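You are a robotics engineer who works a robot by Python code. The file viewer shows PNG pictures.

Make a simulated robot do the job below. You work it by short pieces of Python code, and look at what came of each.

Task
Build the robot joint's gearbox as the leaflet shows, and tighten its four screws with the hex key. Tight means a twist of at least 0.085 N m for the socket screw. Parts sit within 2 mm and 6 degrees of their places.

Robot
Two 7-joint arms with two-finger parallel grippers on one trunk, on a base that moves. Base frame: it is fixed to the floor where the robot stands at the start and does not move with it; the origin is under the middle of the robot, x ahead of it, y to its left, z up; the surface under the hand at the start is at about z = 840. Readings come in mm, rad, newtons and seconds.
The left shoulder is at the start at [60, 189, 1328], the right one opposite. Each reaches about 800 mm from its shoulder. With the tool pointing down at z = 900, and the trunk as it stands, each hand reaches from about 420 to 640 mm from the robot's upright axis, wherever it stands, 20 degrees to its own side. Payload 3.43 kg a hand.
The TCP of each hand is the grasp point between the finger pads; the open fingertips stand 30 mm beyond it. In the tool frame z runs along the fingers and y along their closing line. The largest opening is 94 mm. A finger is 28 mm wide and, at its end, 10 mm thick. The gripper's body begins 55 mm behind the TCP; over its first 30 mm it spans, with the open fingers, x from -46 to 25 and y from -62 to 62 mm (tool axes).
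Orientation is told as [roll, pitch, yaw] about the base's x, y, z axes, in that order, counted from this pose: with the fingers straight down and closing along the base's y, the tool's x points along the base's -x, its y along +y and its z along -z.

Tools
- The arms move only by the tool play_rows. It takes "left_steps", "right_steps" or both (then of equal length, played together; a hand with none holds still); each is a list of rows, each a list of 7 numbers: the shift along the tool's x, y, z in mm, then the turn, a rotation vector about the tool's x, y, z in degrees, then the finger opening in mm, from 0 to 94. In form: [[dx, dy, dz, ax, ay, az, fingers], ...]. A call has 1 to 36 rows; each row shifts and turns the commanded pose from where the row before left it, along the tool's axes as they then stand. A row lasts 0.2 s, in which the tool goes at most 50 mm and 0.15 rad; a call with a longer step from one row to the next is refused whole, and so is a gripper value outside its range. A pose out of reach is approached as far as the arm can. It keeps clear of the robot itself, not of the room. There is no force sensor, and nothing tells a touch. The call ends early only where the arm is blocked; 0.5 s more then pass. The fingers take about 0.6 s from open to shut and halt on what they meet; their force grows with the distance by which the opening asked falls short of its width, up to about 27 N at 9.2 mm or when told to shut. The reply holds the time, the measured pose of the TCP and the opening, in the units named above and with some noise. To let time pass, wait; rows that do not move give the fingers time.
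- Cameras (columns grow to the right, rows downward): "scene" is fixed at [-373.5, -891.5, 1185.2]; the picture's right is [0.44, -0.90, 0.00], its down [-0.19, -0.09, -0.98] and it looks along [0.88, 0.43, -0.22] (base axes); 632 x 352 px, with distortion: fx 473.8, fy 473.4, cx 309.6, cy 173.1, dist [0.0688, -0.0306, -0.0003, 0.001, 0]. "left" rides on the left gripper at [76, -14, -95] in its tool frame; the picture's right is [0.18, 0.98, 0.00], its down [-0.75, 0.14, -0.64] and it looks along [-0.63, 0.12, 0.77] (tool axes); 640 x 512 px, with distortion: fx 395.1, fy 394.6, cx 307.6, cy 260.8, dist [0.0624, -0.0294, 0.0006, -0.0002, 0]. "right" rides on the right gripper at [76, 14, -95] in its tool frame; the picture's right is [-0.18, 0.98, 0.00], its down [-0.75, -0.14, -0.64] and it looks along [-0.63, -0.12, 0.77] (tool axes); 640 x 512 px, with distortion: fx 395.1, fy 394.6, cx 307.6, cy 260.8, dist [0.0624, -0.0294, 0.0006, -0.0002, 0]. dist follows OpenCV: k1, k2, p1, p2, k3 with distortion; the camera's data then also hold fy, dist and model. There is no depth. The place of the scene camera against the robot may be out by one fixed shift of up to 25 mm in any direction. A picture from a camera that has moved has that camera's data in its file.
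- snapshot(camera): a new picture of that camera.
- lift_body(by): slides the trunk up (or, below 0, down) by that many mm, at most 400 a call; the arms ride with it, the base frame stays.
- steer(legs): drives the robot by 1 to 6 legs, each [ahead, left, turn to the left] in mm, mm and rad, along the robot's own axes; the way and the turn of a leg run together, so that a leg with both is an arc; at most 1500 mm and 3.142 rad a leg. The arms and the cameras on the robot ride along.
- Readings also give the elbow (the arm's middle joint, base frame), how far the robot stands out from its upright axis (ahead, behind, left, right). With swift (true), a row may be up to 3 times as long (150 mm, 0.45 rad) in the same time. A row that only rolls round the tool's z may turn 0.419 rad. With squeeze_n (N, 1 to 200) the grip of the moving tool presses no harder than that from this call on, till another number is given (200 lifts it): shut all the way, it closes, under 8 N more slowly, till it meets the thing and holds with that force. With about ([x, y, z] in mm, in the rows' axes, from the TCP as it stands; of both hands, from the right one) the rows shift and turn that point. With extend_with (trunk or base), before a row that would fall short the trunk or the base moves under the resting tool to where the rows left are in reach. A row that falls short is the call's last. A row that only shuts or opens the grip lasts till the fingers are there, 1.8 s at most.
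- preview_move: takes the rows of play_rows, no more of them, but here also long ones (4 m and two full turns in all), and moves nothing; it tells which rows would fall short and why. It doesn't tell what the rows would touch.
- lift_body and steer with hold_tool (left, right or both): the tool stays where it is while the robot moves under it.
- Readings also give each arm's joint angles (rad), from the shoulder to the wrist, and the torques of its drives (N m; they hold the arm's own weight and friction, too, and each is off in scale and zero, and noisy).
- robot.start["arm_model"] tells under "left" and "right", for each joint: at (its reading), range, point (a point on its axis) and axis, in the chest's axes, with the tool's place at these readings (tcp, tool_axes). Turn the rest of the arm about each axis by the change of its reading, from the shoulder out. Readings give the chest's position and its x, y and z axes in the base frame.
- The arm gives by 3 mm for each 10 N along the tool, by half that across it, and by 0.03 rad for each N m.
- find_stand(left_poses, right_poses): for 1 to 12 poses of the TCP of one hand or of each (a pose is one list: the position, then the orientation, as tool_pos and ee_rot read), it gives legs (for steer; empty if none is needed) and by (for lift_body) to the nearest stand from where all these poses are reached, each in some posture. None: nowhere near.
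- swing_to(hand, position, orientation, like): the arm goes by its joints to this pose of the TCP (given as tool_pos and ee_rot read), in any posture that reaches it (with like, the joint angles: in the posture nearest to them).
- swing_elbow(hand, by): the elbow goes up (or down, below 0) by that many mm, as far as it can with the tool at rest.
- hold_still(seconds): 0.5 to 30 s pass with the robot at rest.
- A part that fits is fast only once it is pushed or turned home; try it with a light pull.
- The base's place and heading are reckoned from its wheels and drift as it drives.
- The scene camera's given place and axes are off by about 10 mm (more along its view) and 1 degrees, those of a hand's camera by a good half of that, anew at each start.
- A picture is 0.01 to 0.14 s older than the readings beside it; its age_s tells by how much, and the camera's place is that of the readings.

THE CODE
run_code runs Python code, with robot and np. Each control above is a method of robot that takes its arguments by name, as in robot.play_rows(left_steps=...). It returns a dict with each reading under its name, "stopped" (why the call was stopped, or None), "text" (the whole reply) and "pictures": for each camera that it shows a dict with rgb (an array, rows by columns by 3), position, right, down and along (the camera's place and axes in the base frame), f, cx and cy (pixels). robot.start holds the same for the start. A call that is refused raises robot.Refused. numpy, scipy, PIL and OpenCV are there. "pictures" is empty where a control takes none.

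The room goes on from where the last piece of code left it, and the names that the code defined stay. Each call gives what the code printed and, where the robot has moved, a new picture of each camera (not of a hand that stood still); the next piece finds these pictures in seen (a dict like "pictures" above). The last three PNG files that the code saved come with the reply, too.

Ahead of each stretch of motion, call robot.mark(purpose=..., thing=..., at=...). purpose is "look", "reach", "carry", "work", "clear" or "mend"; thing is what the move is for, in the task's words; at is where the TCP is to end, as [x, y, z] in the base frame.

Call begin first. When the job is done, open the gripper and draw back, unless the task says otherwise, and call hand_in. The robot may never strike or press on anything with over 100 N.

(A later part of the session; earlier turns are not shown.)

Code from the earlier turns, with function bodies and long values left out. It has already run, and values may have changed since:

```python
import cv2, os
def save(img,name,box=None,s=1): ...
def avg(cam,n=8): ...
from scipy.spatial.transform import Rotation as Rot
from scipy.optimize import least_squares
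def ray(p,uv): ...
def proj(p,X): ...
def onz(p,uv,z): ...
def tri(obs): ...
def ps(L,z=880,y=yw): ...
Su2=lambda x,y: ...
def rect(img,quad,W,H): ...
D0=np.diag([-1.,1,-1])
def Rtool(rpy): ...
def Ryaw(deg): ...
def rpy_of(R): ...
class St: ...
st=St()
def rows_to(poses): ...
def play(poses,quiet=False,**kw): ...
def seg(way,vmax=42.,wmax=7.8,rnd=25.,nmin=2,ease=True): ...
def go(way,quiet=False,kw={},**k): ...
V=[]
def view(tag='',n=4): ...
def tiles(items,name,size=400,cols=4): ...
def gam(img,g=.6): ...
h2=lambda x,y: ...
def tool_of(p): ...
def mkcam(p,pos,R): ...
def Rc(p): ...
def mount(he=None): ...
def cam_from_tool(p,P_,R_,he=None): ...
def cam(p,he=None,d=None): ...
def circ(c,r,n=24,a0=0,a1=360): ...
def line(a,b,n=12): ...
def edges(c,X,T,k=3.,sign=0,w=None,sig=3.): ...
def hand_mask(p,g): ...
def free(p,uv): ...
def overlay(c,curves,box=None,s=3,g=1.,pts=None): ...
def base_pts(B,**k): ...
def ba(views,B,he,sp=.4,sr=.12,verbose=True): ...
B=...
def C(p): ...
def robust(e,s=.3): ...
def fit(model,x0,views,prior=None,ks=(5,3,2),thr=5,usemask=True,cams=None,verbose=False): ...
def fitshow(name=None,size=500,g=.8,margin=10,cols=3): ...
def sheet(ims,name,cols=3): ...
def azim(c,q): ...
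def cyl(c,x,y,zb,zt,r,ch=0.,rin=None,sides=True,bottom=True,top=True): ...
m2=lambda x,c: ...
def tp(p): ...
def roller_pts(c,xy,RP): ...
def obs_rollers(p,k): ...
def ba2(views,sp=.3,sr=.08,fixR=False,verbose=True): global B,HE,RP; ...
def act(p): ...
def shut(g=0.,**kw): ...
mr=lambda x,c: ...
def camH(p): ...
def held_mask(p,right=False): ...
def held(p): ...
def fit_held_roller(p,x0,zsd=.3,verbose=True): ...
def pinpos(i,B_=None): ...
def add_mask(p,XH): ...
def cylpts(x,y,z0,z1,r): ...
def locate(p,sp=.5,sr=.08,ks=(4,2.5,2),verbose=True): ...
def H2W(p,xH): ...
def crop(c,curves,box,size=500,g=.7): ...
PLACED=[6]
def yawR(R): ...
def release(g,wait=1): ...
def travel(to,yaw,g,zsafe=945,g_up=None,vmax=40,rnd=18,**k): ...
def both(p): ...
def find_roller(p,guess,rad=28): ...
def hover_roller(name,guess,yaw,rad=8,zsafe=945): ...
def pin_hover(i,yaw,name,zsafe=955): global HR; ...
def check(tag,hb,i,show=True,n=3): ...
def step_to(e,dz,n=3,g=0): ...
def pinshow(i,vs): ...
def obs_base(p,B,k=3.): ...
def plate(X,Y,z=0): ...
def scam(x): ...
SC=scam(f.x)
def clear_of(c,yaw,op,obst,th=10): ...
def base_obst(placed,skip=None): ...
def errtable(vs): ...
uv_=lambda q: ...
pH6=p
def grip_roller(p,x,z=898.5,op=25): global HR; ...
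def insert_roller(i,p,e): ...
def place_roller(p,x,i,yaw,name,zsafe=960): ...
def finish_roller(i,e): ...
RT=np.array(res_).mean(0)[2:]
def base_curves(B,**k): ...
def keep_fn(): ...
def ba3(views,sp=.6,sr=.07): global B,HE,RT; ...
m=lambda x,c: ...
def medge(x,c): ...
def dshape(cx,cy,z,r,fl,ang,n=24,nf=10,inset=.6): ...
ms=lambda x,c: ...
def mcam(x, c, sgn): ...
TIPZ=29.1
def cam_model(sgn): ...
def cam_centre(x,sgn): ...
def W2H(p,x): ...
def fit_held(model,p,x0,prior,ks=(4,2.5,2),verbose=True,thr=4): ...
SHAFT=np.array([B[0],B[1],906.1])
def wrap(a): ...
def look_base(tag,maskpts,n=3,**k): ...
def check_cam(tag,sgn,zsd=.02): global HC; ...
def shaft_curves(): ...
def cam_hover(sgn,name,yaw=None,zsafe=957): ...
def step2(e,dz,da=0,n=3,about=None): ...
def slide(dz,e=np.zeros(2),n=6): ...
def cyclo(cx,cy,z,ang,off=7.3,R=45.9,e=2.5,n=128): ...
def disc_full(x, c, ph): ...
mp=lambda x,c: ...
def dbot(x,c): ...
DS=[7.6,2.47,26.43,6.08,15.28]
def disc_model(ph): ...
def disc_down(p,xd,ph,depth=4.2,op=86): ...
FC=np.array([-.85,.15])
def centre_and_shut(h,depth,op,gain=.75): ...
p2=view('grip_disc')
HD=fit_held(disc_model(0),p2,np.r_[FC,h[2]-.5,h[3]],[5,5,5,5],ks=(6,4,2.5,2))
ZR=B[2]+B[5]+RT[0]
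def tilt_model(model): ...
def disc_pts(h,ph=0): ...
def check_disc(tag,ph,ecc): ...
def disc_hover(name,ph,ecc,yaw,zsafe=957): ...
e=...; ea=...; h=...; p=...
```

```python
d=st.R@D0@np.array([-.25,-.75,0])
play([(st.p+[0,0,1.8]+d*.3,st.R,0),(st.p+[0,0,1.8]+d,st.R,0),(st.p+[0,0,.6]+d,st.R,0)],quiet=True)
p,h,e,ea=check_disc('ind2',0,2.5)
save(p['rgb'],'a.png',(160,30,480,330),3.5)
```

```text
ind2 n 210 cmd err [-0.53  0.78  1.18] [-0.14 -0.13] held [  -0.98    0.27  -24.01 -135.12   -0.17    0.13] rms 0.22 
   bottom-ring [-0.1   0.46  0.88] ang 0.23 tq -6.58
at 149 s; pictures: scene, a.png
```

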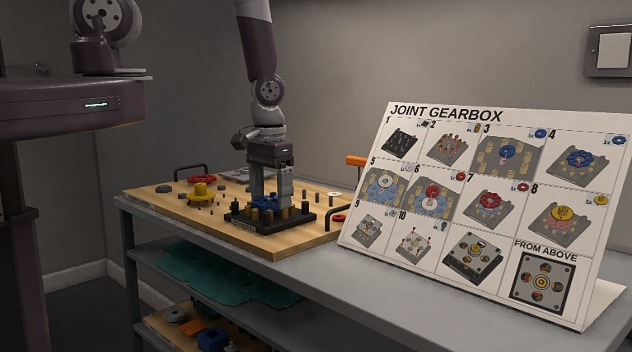

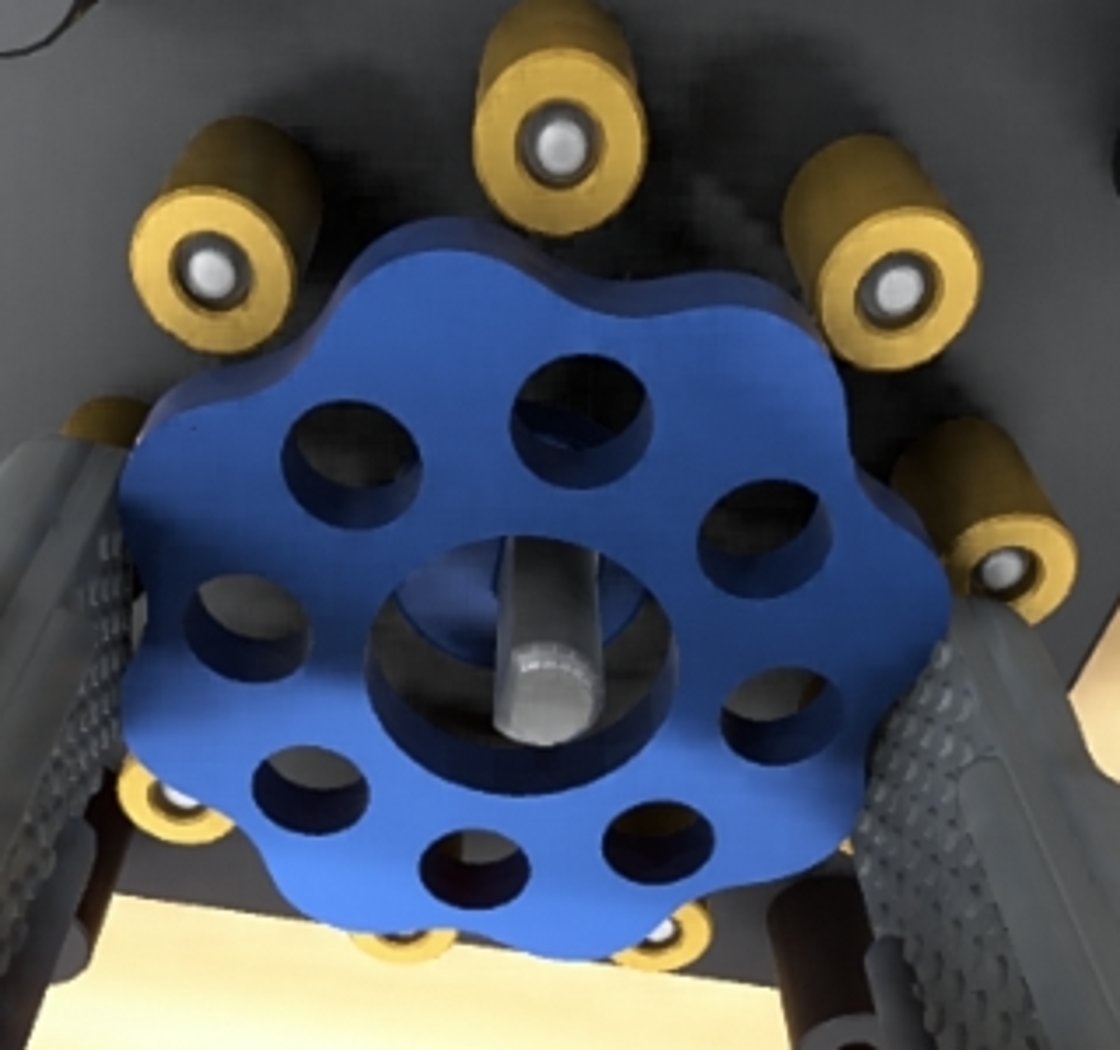

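```python
robot.mark(purpose='mend',thing='blue disc into the ring of rollers',at=[st.p[0],st.p[1],922])
play([(st.p+[0,0,2],st.R,0),(st.p+[0,0,3.2],st.R,0)],quiet=True)
p,h,e,ea=check_disc('up',0,2.5)
def gaps(p,h,ph):
    X=cyclo(h[0],h[1],h[2]-8,h[3]+ph,DS[0],e=DS[1],n=1440)[0]; P_,R_=act(p); W=X@(R_@D0).T+P_; out=[]
    for i in range(9): out.append(np.linalg.norm(W[:,:2]-pinpos(i)[:2],axis=1).min()-7)
    return np.array(out)
print(gaps(p,h,0), gaps(V[-2],h,0))
```

```text
up n 214 cmd err [-0.87 -1.39 -1.95] [ 0.02 -0.21] held [  -0.99    0.26  -24.   -135.12   -0.18    0.17] rms 0.23 
   bottom-ring [-0.38 -1.65  0.96] ang 0.21 tq -9.42
[-1.14 -0.41  0.89  1.73  2.2   2.32  2.09  1.43  0.01] [0.95 0.89 0.66 0.44 0.28 0.2  0.2  0.32 0.58]
at 150 s; pictures: scene
```

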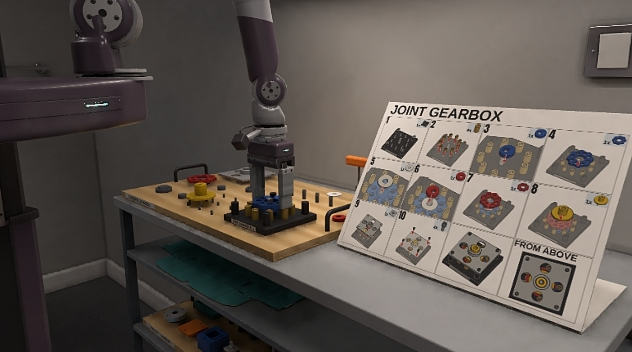

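```python
VV={q['tag']:q for q in V}
sel=[V[1],VV['hov_bdisc'],VV['hov_bcam'],VV['hov_6'],V[6]]
ct=cam_from_tool(V[1],np.zeros(3),np.eye(3)); items=[];cent=[]
for s in(-1,1):
    for q in sel:
        g=q['r']['left_gripper_width']; uv=np.round(proj(ct,np.array([14.85,s*g/2,29.1]))); items.append((gam(q['rgb'],.7),uv,12)); cent.append((g,uv))
tiles(items,'a.png',312,5); print(cent)
```

```text
[(94.0, array([168., 153.])), (90.5, array([174., 154.])), (47.8, array([243., 166.])), (34.1, array([264., 170.])), (12.6, array([297., 176.])), (94.0, array([451., 203.])), (90.5, array([446., 202.])), (47.8, array([386., 192.])), (34.1, array([366., 188.])), (12.6, array([335., 183.]))]
at 150 s; pictures: a.png
```

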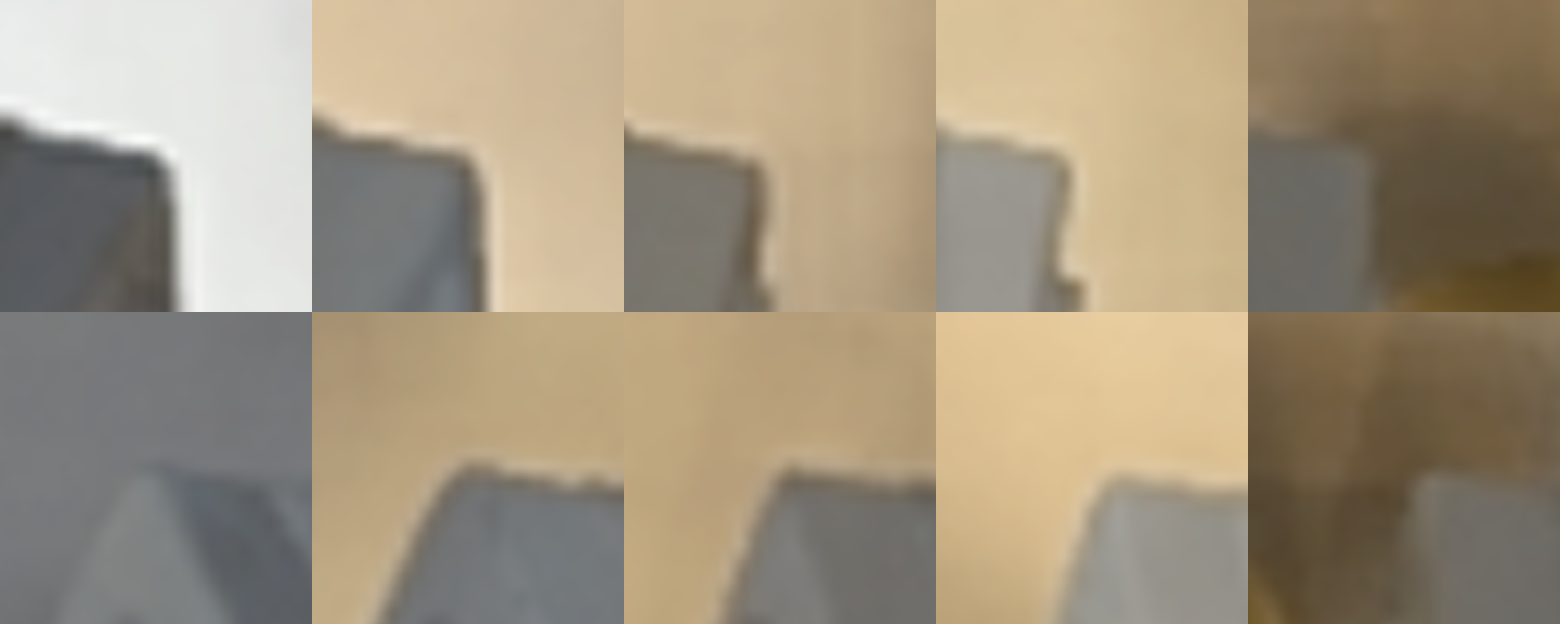

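```python
obs=[(-1,94,169.23,152.92),(-1,90.5,174.92,154.08),(-1,47.8,242.0,166.08),(-1,34.1,262.46,169.7),(-1,12.6,294.4,175.4),(1,94,450.54,202.6),(1,90.5,445.46,201.6),(1,47.8,386.15,191.85),(1,34.1,367.0,188.46),(1,12.6,336.6,183.15)]
f=least_squares(lambda x:np.concatenate([proj(ct,np.array([x[0],x[1]+s*(g/2+x[3]),x[2]]))-(u,v) for s,g,u,v in obs]),[14,0,30,0]); print(f.x,f.fun)
for uv in (h2(342,447),h2(844,530)):
    d=ray(ct,uv); o=ct['position']; print(o+d*(f.x[2]-o[2])/d[2])
print('tips above roller top in contact', act(V[-2])[0][2]-f.x[2]-ZR, 'cam pick',act(VV['grip_bcam'])[0][2]-f.x[2]-856.2, 'cam seat',act(VV['cam_seat'])[0][2]-f.x[2]-B[2])
```

```text
[13.09  0.37 32.39  0.93] [-0.06 -0.13 -0.09 -0.24 -0.17  0.02  0.14  0.16  0.2   0.2  -0.4   0.05 -0.09  0.24  0.28 -0.11  0.19 -0.06  0.01 -0.1 ]
[-14.84 -47.97  32.39]
[-15.92  49.37  32.39]
tips above roller top in contact 0.49967565007420944 cam pick -1.1408332766923195 cam seat 0.8925062743121543
at 150 s; pictures: none, as the robot has not moved
```

```python
TIPZ=32.4; FC=np.array([1.1,.37])
TIP=[((13.09,.37-47.93,32.39),h2(338,307)),((13.09,.37+47.93,32.39),h2(903,408))]
def hand_mask(p,g):
    c=cam_from_tool(p,np.zeros(3),np.eye(3)); m=np.zeros((512,640),np.uint8)
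    for sgn in (-1,1):
        for (z0,z1,th,wd) in ((-40,33,11.5,14.8),(-40,11,18,16)):
            Bx=np.array([[x-1.1,.37+sgn*(g/2+y),z] for x in(-wd,wd) for y in(-1,th) for z in(z0,z1)])
            cv2.fillConvexPoly(m,cv2.convexHull(np.round(proj(c,Bx)).astype(np.int32)),1)
    cv2.fillPoly(m,[np.array([[0,350],[320,384],[640,416],[640,512],[0,512]],np.int32)],1)
    return cv2.dilate(m,np.ones((5,5),np.uint8))
step2(e*.55,-.8,-ea*.5,2,about=HD)
p,h,e,ea=check_disc('al',0,2.5); print(gaps(p,h,0))
```

```text
al n 209 cmd err [-0.46 -0.48 -1.41] [-0.01 -0.22] held [  -0.99    0.26  -24.   -135.12   -0.16    0.16] rms 0.22 
   bottom-ring [0.24 0.15 2.29] ang 0.24 tq -8.65
[0.76 0.43 0.29 0.28 0.34 0.46 0.62 0.78 0.9 ]
at 151 s; pictures: scene
```

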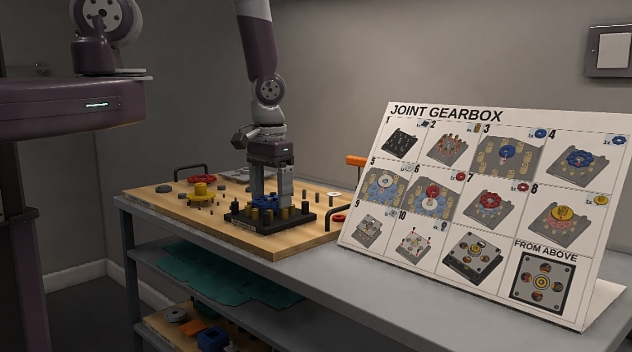

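```python
robot.mark(purpose='carry',thing='blue disc (let it slide down the rollers)',at=st.p.tolist())
release(86)
p=view('disc_drop'); add_mask(p,disc_pts(HD-[0,0,15,0])); p['d']=np.r_[both(p),0,0,0]; locate(p,sp=.8,ks=(5,3,2))
x=fit(tilt_model(disc_model(0)),np.r_[plate(2.5,0)[:2],879.3,B[3],0,0],[dict(p,mask=hand_mask(p,86))],prior=[3,3,9,5,9,9],ks=(6,4,2),verbose=True); print(x[:2]-plate(2.5,0)[:2])
save(p['rgb'],'a.png',(160,30,480,330),3.5); fitshow('b.png',700)
```

```text
locate disc_drop [-0.41  0.58  0.3  -0.11  0.13 -0.13] +- [0.03 0.04 0.05] n 323 rms 0.48
fit [ 450.91 -405.9   879.64 -110.29   -0.18    0.02] +- [0.04 0.02 0.07 0.05 0.09 0.09] rms 0.24 [268]
[-0.1   0.24]
at 152 s; pictures: scene, left, a.png, b.png
```

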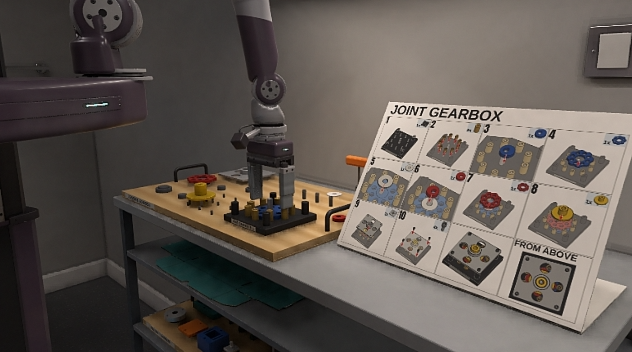

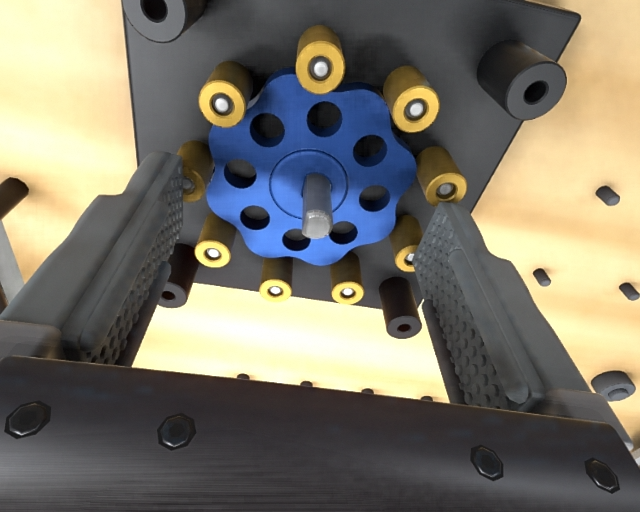

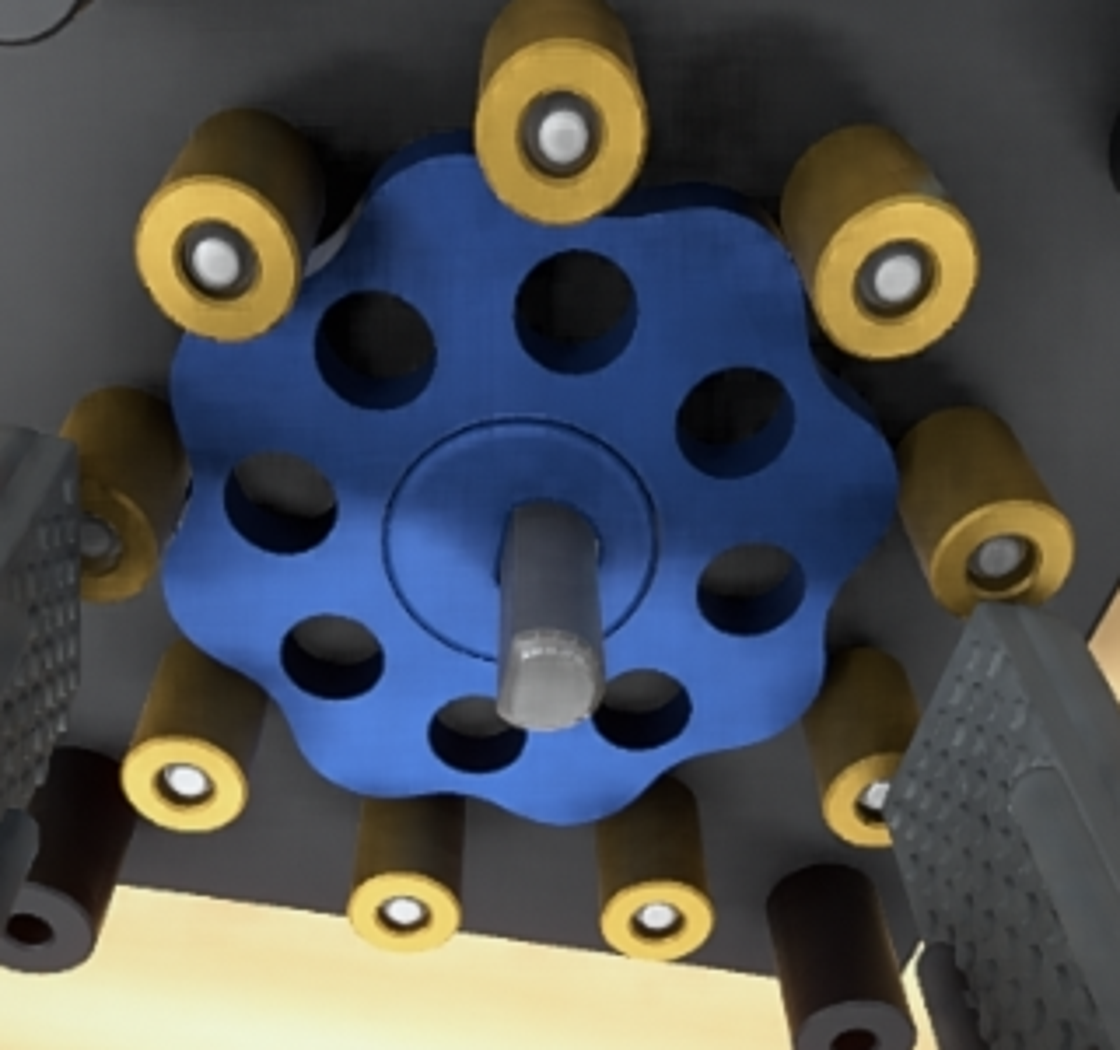

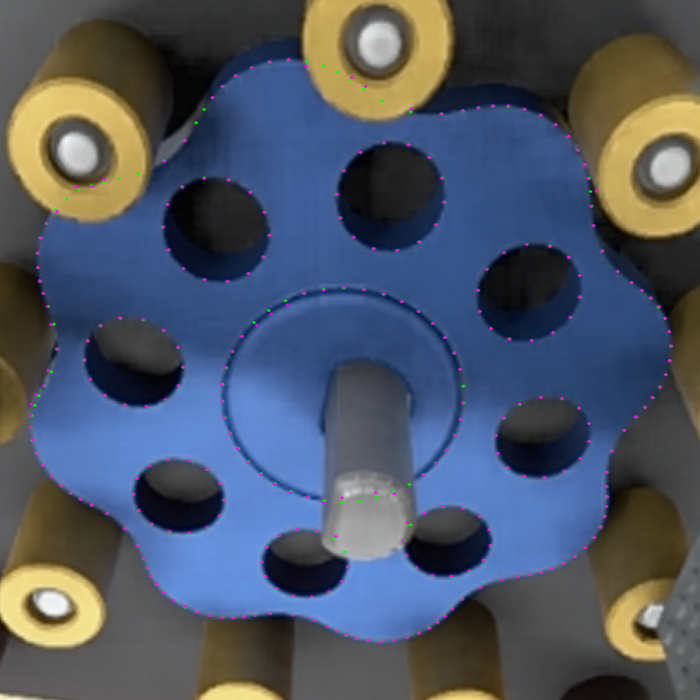

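```python
VV={q['tag']:q for q in V}
vs=[VV['hov1'],pH6,V[1],VV['p6_hover']]
for q in vs: q.pop('mask',None)
print(tri([(C(VV['hov1']),(594,345)),(C(pH6),(111,62))]))
mw=lambda x,c:[circ(x[:3],x[3],48),circ(x[:3],x[4],24)]
q=onz(C(pH6),(111,62),858.2)
xw=fit(mw,[q[0],q[1],858.2,19,6.5],vs,ks=(5,3,2),verbose=True); fitshow('a.png',450,g=1.5,cols=4)
kh=onz(C(VV['hov_3']),(315,349),856.2); print('holder foot near edge',kh)
ims=[crop(C(pH6),[],(40,-10,180,130),700,1.5),crop(C(VV['hov1']),[],(550,300,640,390),700,1.5)]; sheet(ims,'b.png')
kx=np.array([669.,-526])
for nm,uv in dict(Ltop=(345.7,156),Lbot=(346,164),shafttop=(358.5,166.5),holdertop=(356,187)).items():
    d=ray(SC,uv); o=SC['position']; s=((kx-o[:2])@d[:2])/(d[:2]@d[:2]); print(nm,o+s*d)
```

```text
(array([ 702.16, -443.23,  859.31]), [array([-0.5,  0.6]), array([1.7, 0.1])])
fit [ 702.66 -443.9   858.72   19.4     6.29] +- [0.04 0.03 0.05 0.03 0.03] rms 0.37 [72, 65, 35, 39]
holder foot near edge [ 657.12 -520.38  856.2 ]
Ltop [ 654.71 -491.58  966.74]
Lbot [ 655.03 -492.28  947.49]
shafttop [ 666.46 -519.38  941.46]
holdertop [ 664.43 -514.27  891.42]
at 152 s; pictures: a.png, b.png
```

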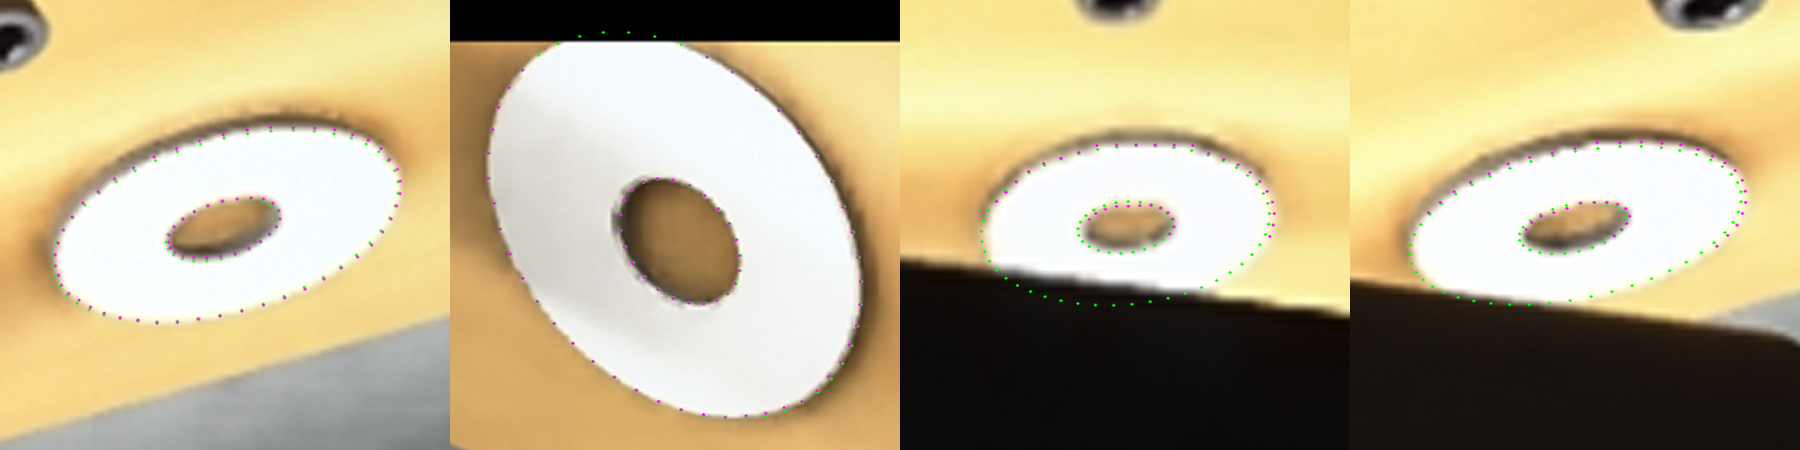

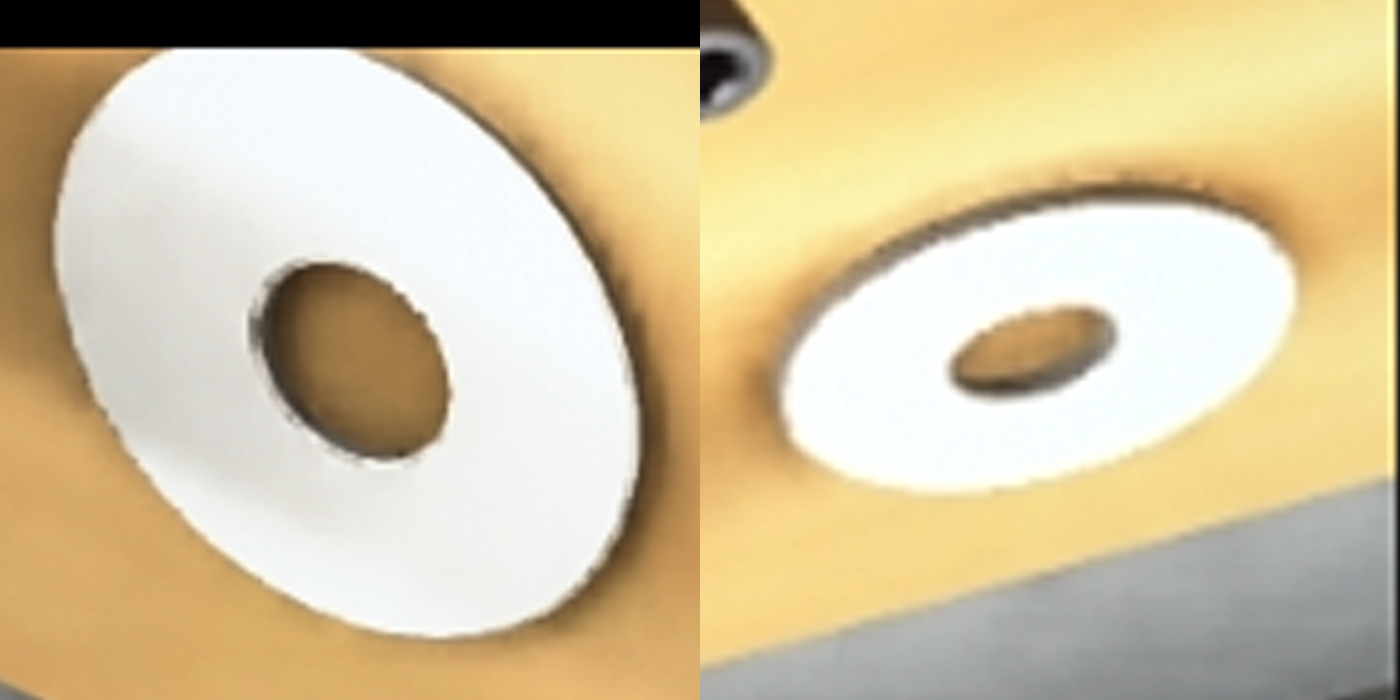

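```python
ws=xw[:2]+8*np.array([np.cos(np.radians(70)),np.sin(np.radians(70))])
robot.mark(purpose='reach',thing='white spacer',at=[ws[0],ws[1],889])
r=go([(np.r_[st.p[:2],965],st.R,86),((600,-410,1010),Ryaw(-70),80),(np.r_[ws,1015],Ryaw(-110),80)],rnd=30)
p=view('hi_wash'); p['d']=np.r_[both(p),0,0,0]; pW0=p; print(r['left_joint angles'])
save(p['rgb'],'a.png',None,2)
```

```text
t 155.6 cmd [ 705.39 -436.39 1015.  ] [   0.    0. -110.] meas [707.8, -436.2, 1015.8] [  -0.34    0.23 -109.61] w 80.1  
[1.072, 0.747, 0.653, 0.887, -0.002, 0.86, -1.396]
at 156 s; pictures: scene, left, a.png
```

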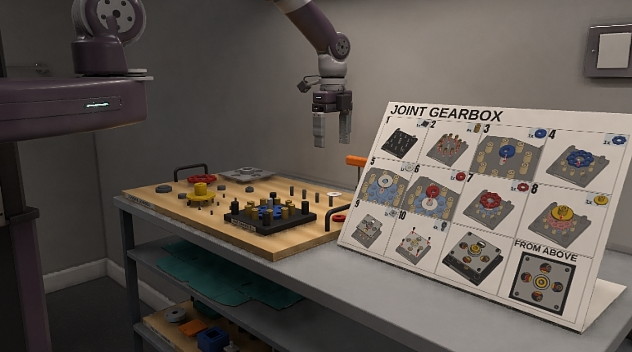

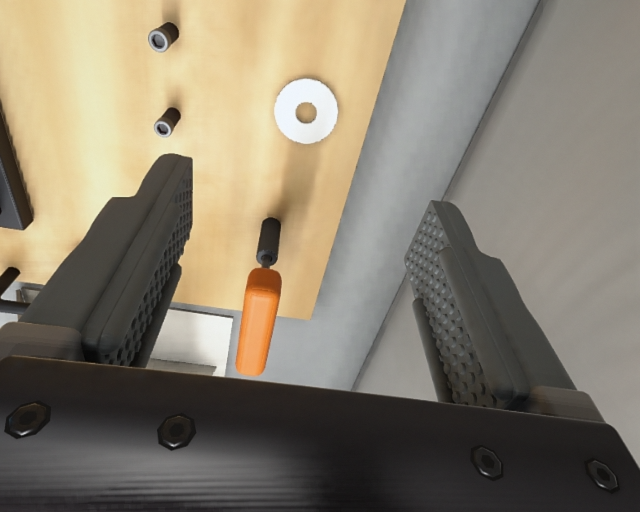

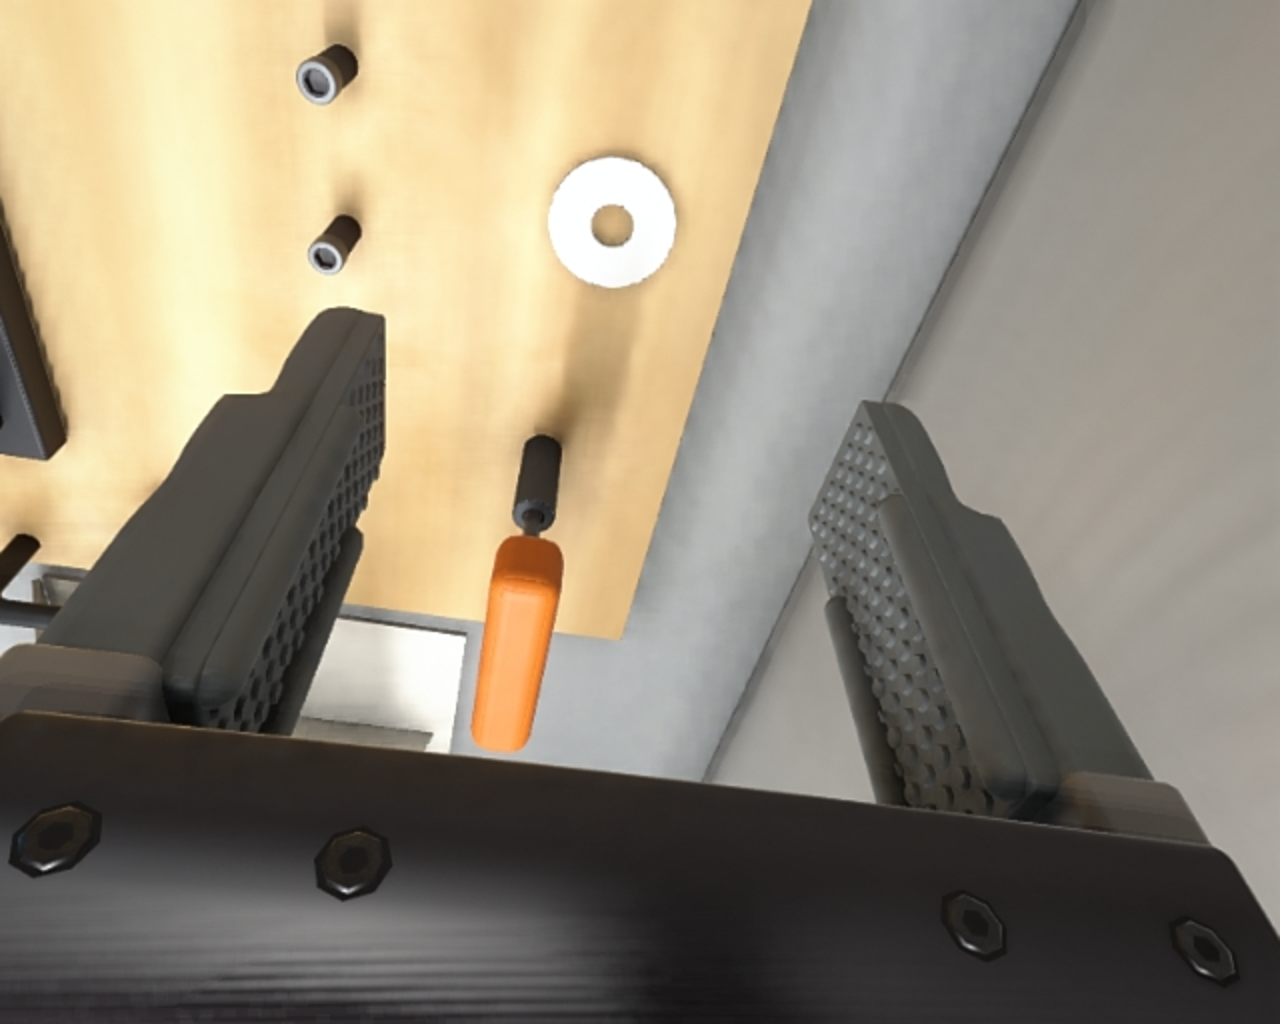

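```python
c=C(p)
xh=fit(lambda x,c:cyl(c,x[0],x[1],856.2,x[2],x[3]),[663,-523,892,6],[p],prior=[6,6,6,3],ks=(6,4,2),verbose=True)
for z in (960,964,968):
    a=onz(c,h2(530,582),z); b=onz(c,h2(499,750),z); print(z,a,b,(a+b)/2,np.linalg.norm(a-b),np.degrees(np.arctan2(*(a-b)[1::-1])),'w',np.linalg.norm(onz(c,h2(479,660),z-3)-onz(c,h2(546,672),z-3)))
for z in (942,946,950): print(z,onz(c,h2(531,536),z))
print(act(p)[0], uv_(onz(c,h2(1083,5),840)),uv_(onz(c,h2(703,780),840)))
S1=avg('scene',6); SC1=dict(SC,rgb=S1['rgb'],f32=S1['f32'])
P_,R_=act(p)
bx=[line(P_+R_@np.array(a,float),P_+R_@np.array(b,float),15)[0] for a,b in (((-46,-62,-55),(-46,62,-55)),((-46,-62,-85),(-46,62,-85)),((-46,-62,-55),(25,-62,-55)),((-46,-62,-85),(25,-62,-85)))]
save(overlay(SC1,bx,(280,40,400,210),7,.6),'a.png')
```

```text
fit [ 663.18 -524.62  895.24    7.32] +- [0.07 0.15 0.25 0.06] rms 0.30 [56]
960 [ 675.07 -494.33  960.  ] [ 649.5  -563.99  960.  ] [ 662.29 -529.16  960.  ] 74.20494395842582 69.84299627239848 w 19.34825215969082
964 [ 676.3  -490.56  964.  ] [ 651.44 -558.28  964.  ] [ 663.87 -524.42  964.  ] 72.13797382046673 69.84299627239842 w 18.82033758156713
968 [ 677.54 -486.8   968.  ] [ 653.39 -552.58  968.  ] [ 665.46 -519.69  968.  ] 70.07100368250767 69.84299627239848 w 18.29242300344355
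942 [ 673.65 -494.31  942.  ]
946 [ 674.78 -490.96  946.  ]
950 [ 675.91 -487.62  950.  ]
[ 706.34 -435.71 1015.94] (np.float64(928.78930893172), np.float64(-103.83264024339172)) (np.float64(926.9493566343901), np.float64(-496.9461009697658))
at 156 s; pictures: a.png
```

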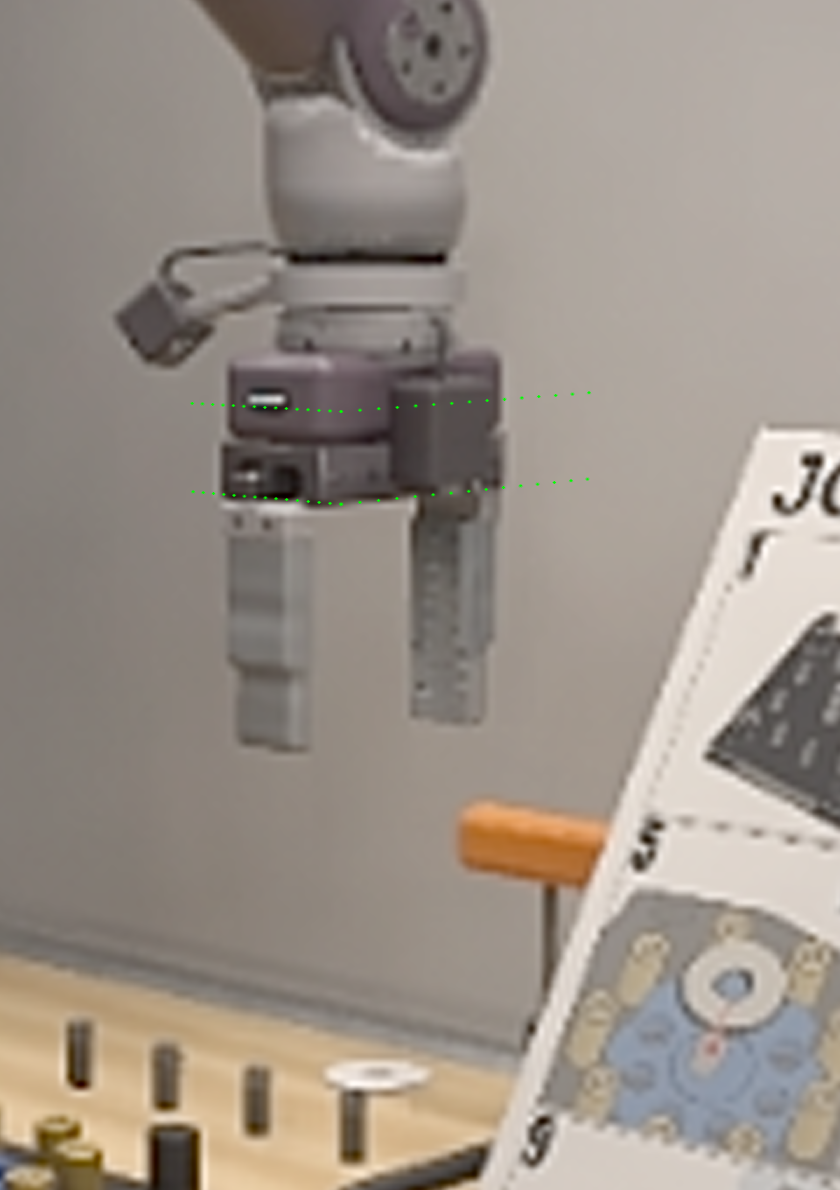

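```python
KEY=np.array([663.4,-524.6,964.5])
mw3=lambda x,c:[circ(x[:3],19.4,48),circ(x[:3],6.35,24)]
xw=fit(mw3,[xw[0],xw[1],858.3],[p],prior=[5,5,.3],ks=(6,3,2),verbose=True)
t=st.p+np.r_[xw[:2],0]-Ryaw(-110)@D0@[6,.37,0]-act(p)[0]; t[2]=903
go([(t,st.R,54)],vmax=30)
p=view('hov_wash'); p['d']=np.r_[both(p),0,0,0]
xw=fit(mw3,xw,[p],prior=[5,5,3],ks=(8,5,3,2),verbose=True); hw=W2H(p,np.r_[xw,0])[:3]; print(hw,act(p)[0], st.r['left_joint torques']); fitshow('a.png',g=1.3)
```

```text
fit [ 702.67 -444.54  858.43] +- [0.05 0.1  0.25] rms 0.21 [72]
t 157.7 cmd [ 703.43 -439.45  903.  ] [   0.    0. -110.] meas [703.0, -439.0, 903.4] [  -0.34    0.17 -109.72] w 54.1  
fit [ 702.88 -444.48  858.44] +- [0.04 0.12 0.19] rms 0.35 [72]
[  4.91   3.41 -44.57] [ 701.49 -438.71  903.02] [0.22, -15.91, -8.87, -4.28, -0.09, 0.11, 0.21]
at 158 s; pictures: scene, left, a.png
```

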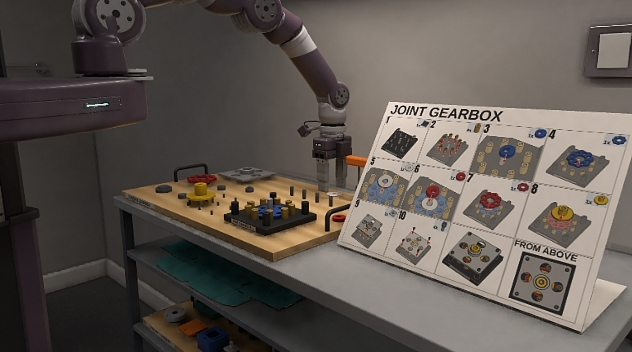

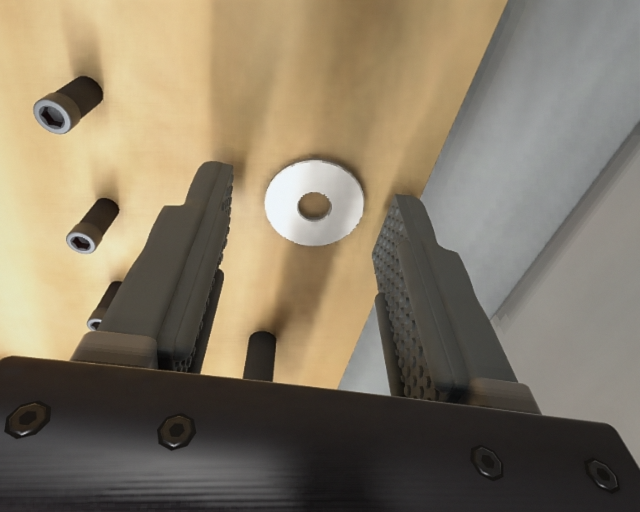

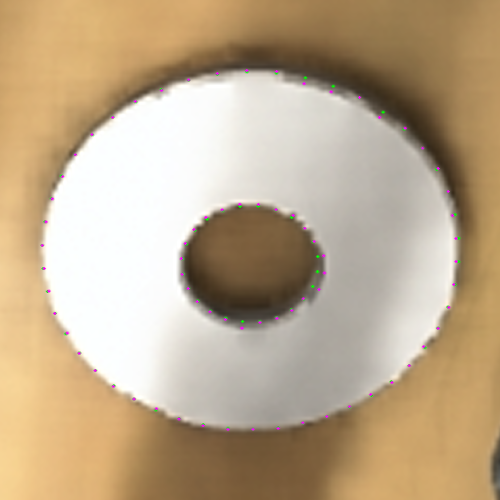

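```python
t=st.p+st.R@D0@np.array([(hw[0]-5.7)*.75,(hw[1]-.37)*.8,0]); t[2]-=15.3
go([(t+[0,0,5],st.R,49),(t,st.R,48)],vmax=7,rnd=3)
p=view('down_wash'); p['d']=np.r_[both(p),0,0,0]
x1=fit(mw3,xw,[p],prior=[5,5,3],ks=(8,5,3,2),verbose=True); hw=W2H(p,np.r_[x1,0])[:3]; print(hw,act(p)[0], st.r['left_joint torques'])
```

```text
t 158.9 cmd [ 705.92 -439.72  887.7 ] [   0.    0. -110.] meas [706.2, -439.6, 888.7] [   0.11    0.11 -109.84] w 47.9  
fit [ 702.62 -443.42  858.67] +- [0.03 0.1  0.15] rms 0.17 [72]
[  5.16  -1.13 -29.94] [ 705.35 -438.96  888.63] [0.71, -14.38, -7.98, -3.87, -0.04, -0.01, 0.15]
at 159 s; pictures: scene, left
```

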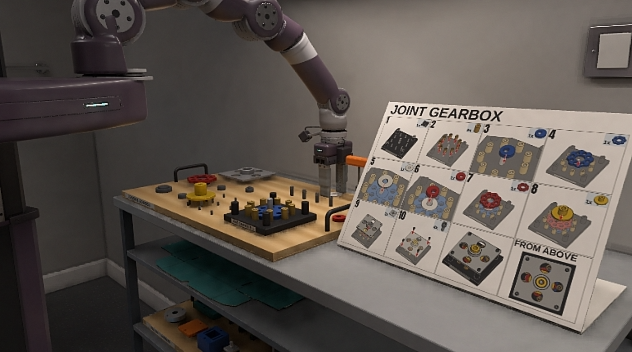

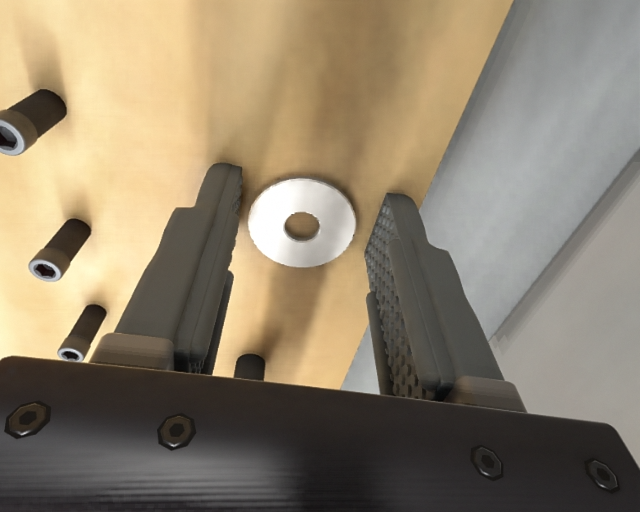

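```python
shut(squeeze_n=16)
p2=view('grip_wash'); p2['d']=np.r_[both(p2),0,0,0]
def held_mask(p,right=False):
    g=p['r']['left_gripper_width']; c=cam_from_tool(p,np.zeros(3),np.eye(3)); m=np.zeros((512,640),np.uint8)
    for sgn in ((-1,1) if right else (-1,)):
        for (z0,z1,yi,yo,wd) in ((-40,32.6,0,11,14.2),(-40,4.5,-1.5,16,15)):
            Bx=np.array([[x-1.1,.37+sgn*(g/2+y),z] for x in((-wd,wd) if sgn<0 else (wd-1,wd)) for y in(yi,yo) for z in(z0,z1)])
            cv2.fillConvexPoly(m,cv2.convexHull(np.round(proj(c,Bx)).astype(np.int32)),1)
    cv2.fillPoly(m,[np.array([[0,350],[320,384],[640,416],[640,512],[0,512]],np.int32)],1)
    return cv2.dilate(m,np.ones((3,3),np.uint8))
HW=fit_held(mw3,p2,[hw[0],.37,hw[2]],[4,4,3],ks=(5,3,2)); fitshow('a.png',g=1.2)
```

```text
t 159.6 cmd [ 705.92 -439.72  887.7 ] [   0.    0. -110.] meas [707.3, -440.6, 888.1] [   0.      0.06 -109.84] w 37.1  
fit [  5.     0.16 -30.06] +- [0.13 0.04 0.19] rms 0.33 [65]
at 160 s; pictures: scene, left, a.png
```

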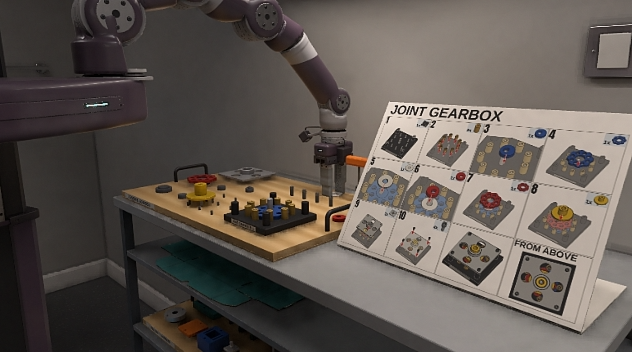

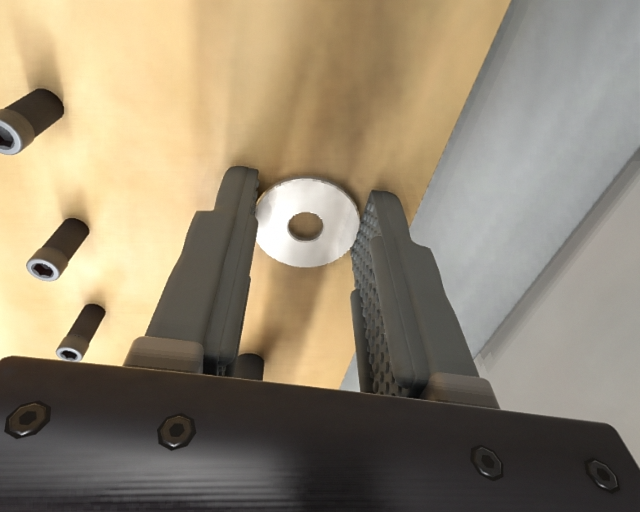

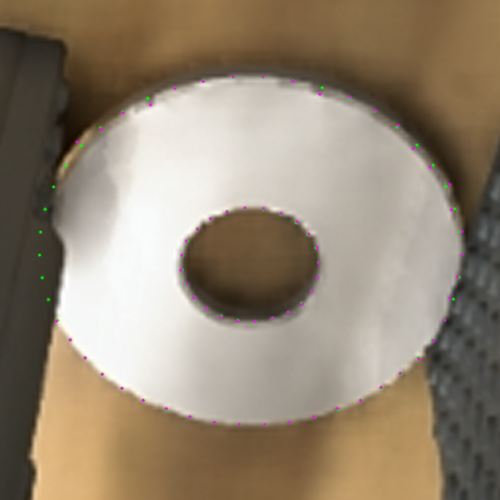

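```python
print([(y,round(clear_of(plate(0,0)[:2]-(Ryaw(y)@D0@[3.9,0,0])[:2],y,44,base_obst(PLACED)[:-1],11),1)) for y in range(-130,-79,10)])
def check_wash(tag):
    p=look_base(tag,cylpts(HW[0],HW[1],HW[2]-2,HW[2],20))
    h=fit_held(tilt_model(lambda x,c:mw3(x[:3],c)),p,np.r_[HW,0,0,0],[3,3,.3,1,5,5],verbose=False,ks=(3,2,1.5))
    e=H2W(p,[h[0],h[1],h[2]-2])-SHAFT
    print(tag,'n',len(p['ob'][0]),'cmd err',act(p)[0]-st.p,'held',h,'rms %.2f'%fit.rms,'bottom-shaft',e,'w',st.r['left_gripper_width'],'tq',st.r['left_joint torques'][1])
    return p,h,e
R=Ryaw(-110); off=R@D0@np.r_[HW[:2],0]; t=SHAFT[:2]-off[:2]
robot.mark(purpose='carry',thing='white spacer onto the shaft',at=[t[0],t[1],913])
travel(np.r_[t,SHAFT[2]+7+2-HW[2]],-110,0,958,vmax=30,rnd=12)
p,h,e=check_wash('hovw'); sheet([crop(C(p),shaft_curves(),(240,150,380,290),700,1)]+fitshow(size=700,g=1),'a.png')
```

```text
[(-130, np.float64(5.2)), (-120, np.float64(3.1)), (-110, np.float64(1.4)), (-100, np.float64(3.1)), (-90, np.float64(5.2)), (-80, np.float64(3.1))]
t 163.4 cmd [ 453.42 -399.03  945.16] [   0.    0. -110.] meas [455.0, -400.4, 941.3] [   0.06    0.17 -109.72] w 37.1  
hovw n 273 cmd err [ 0.44 -0.25 -4.09] held [  5.16   0.36 -30.4    0.    -0.78  -0.68] rms 0.28 bottom-shaft [ 0.67 -0.45  2.55] w 37.1 tq -8.87
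at 163 s; pictures: scene, left, a.png
```

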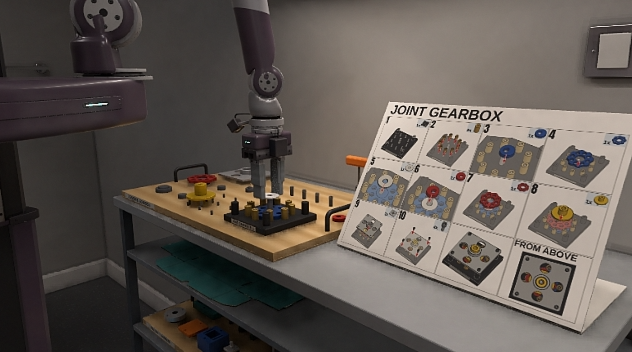

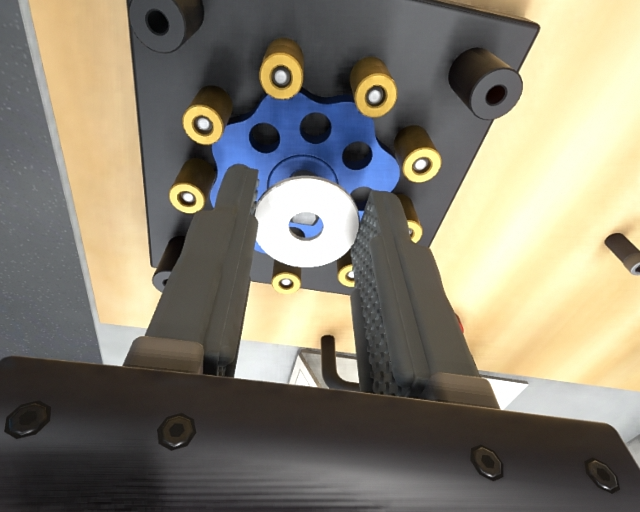

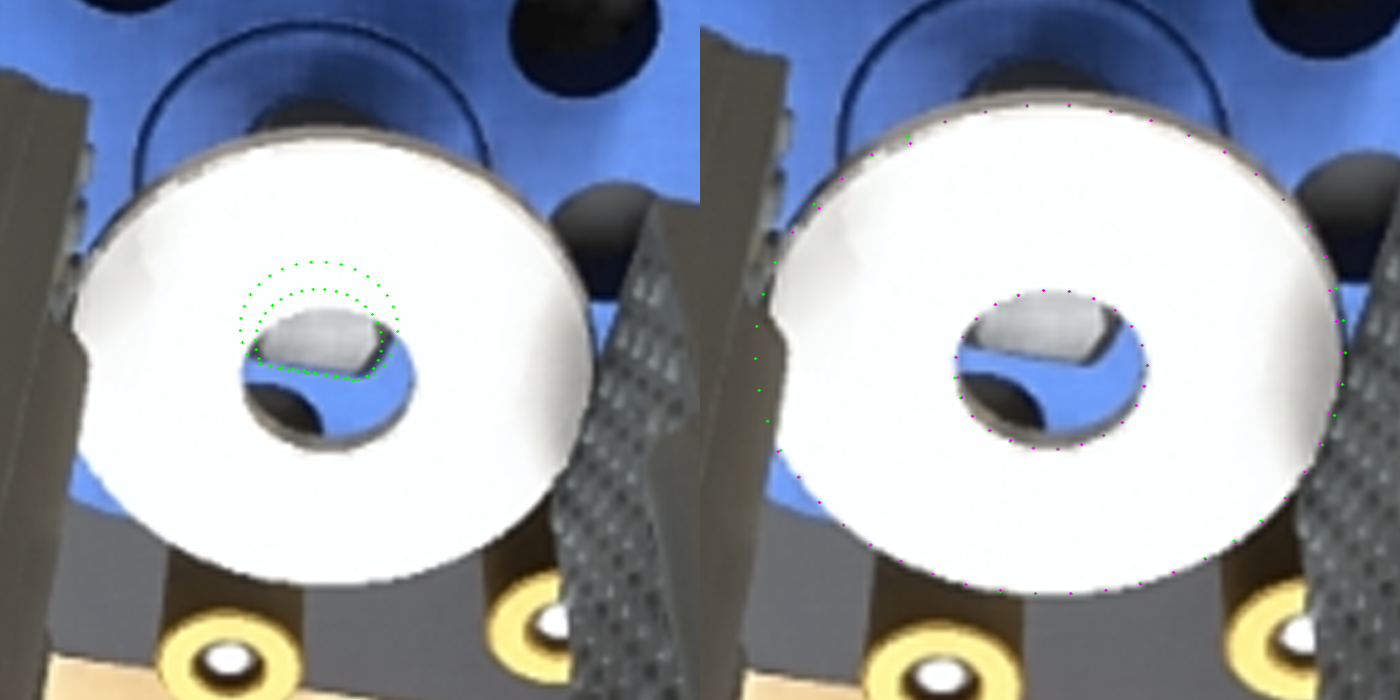

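```python
step2(e*.55,e[2]+5.5,0,4)
p,h,e=check_wash('inw'); sheet([crop(C(p),shaft_curves(),(240,150,380,290),600,1)],'a.png')
```

```text
inw n 269 cmd err [-0.18 -0.93 -1.76] held [  5.08   0.34 -30.24   0.    -0.64  -0.46] rms 0.24 bottom-shaft [-0.26 -0.74 -3.01] w 37.1 tq -8.87
at 164 s; pictures: scene, left, a.png
```

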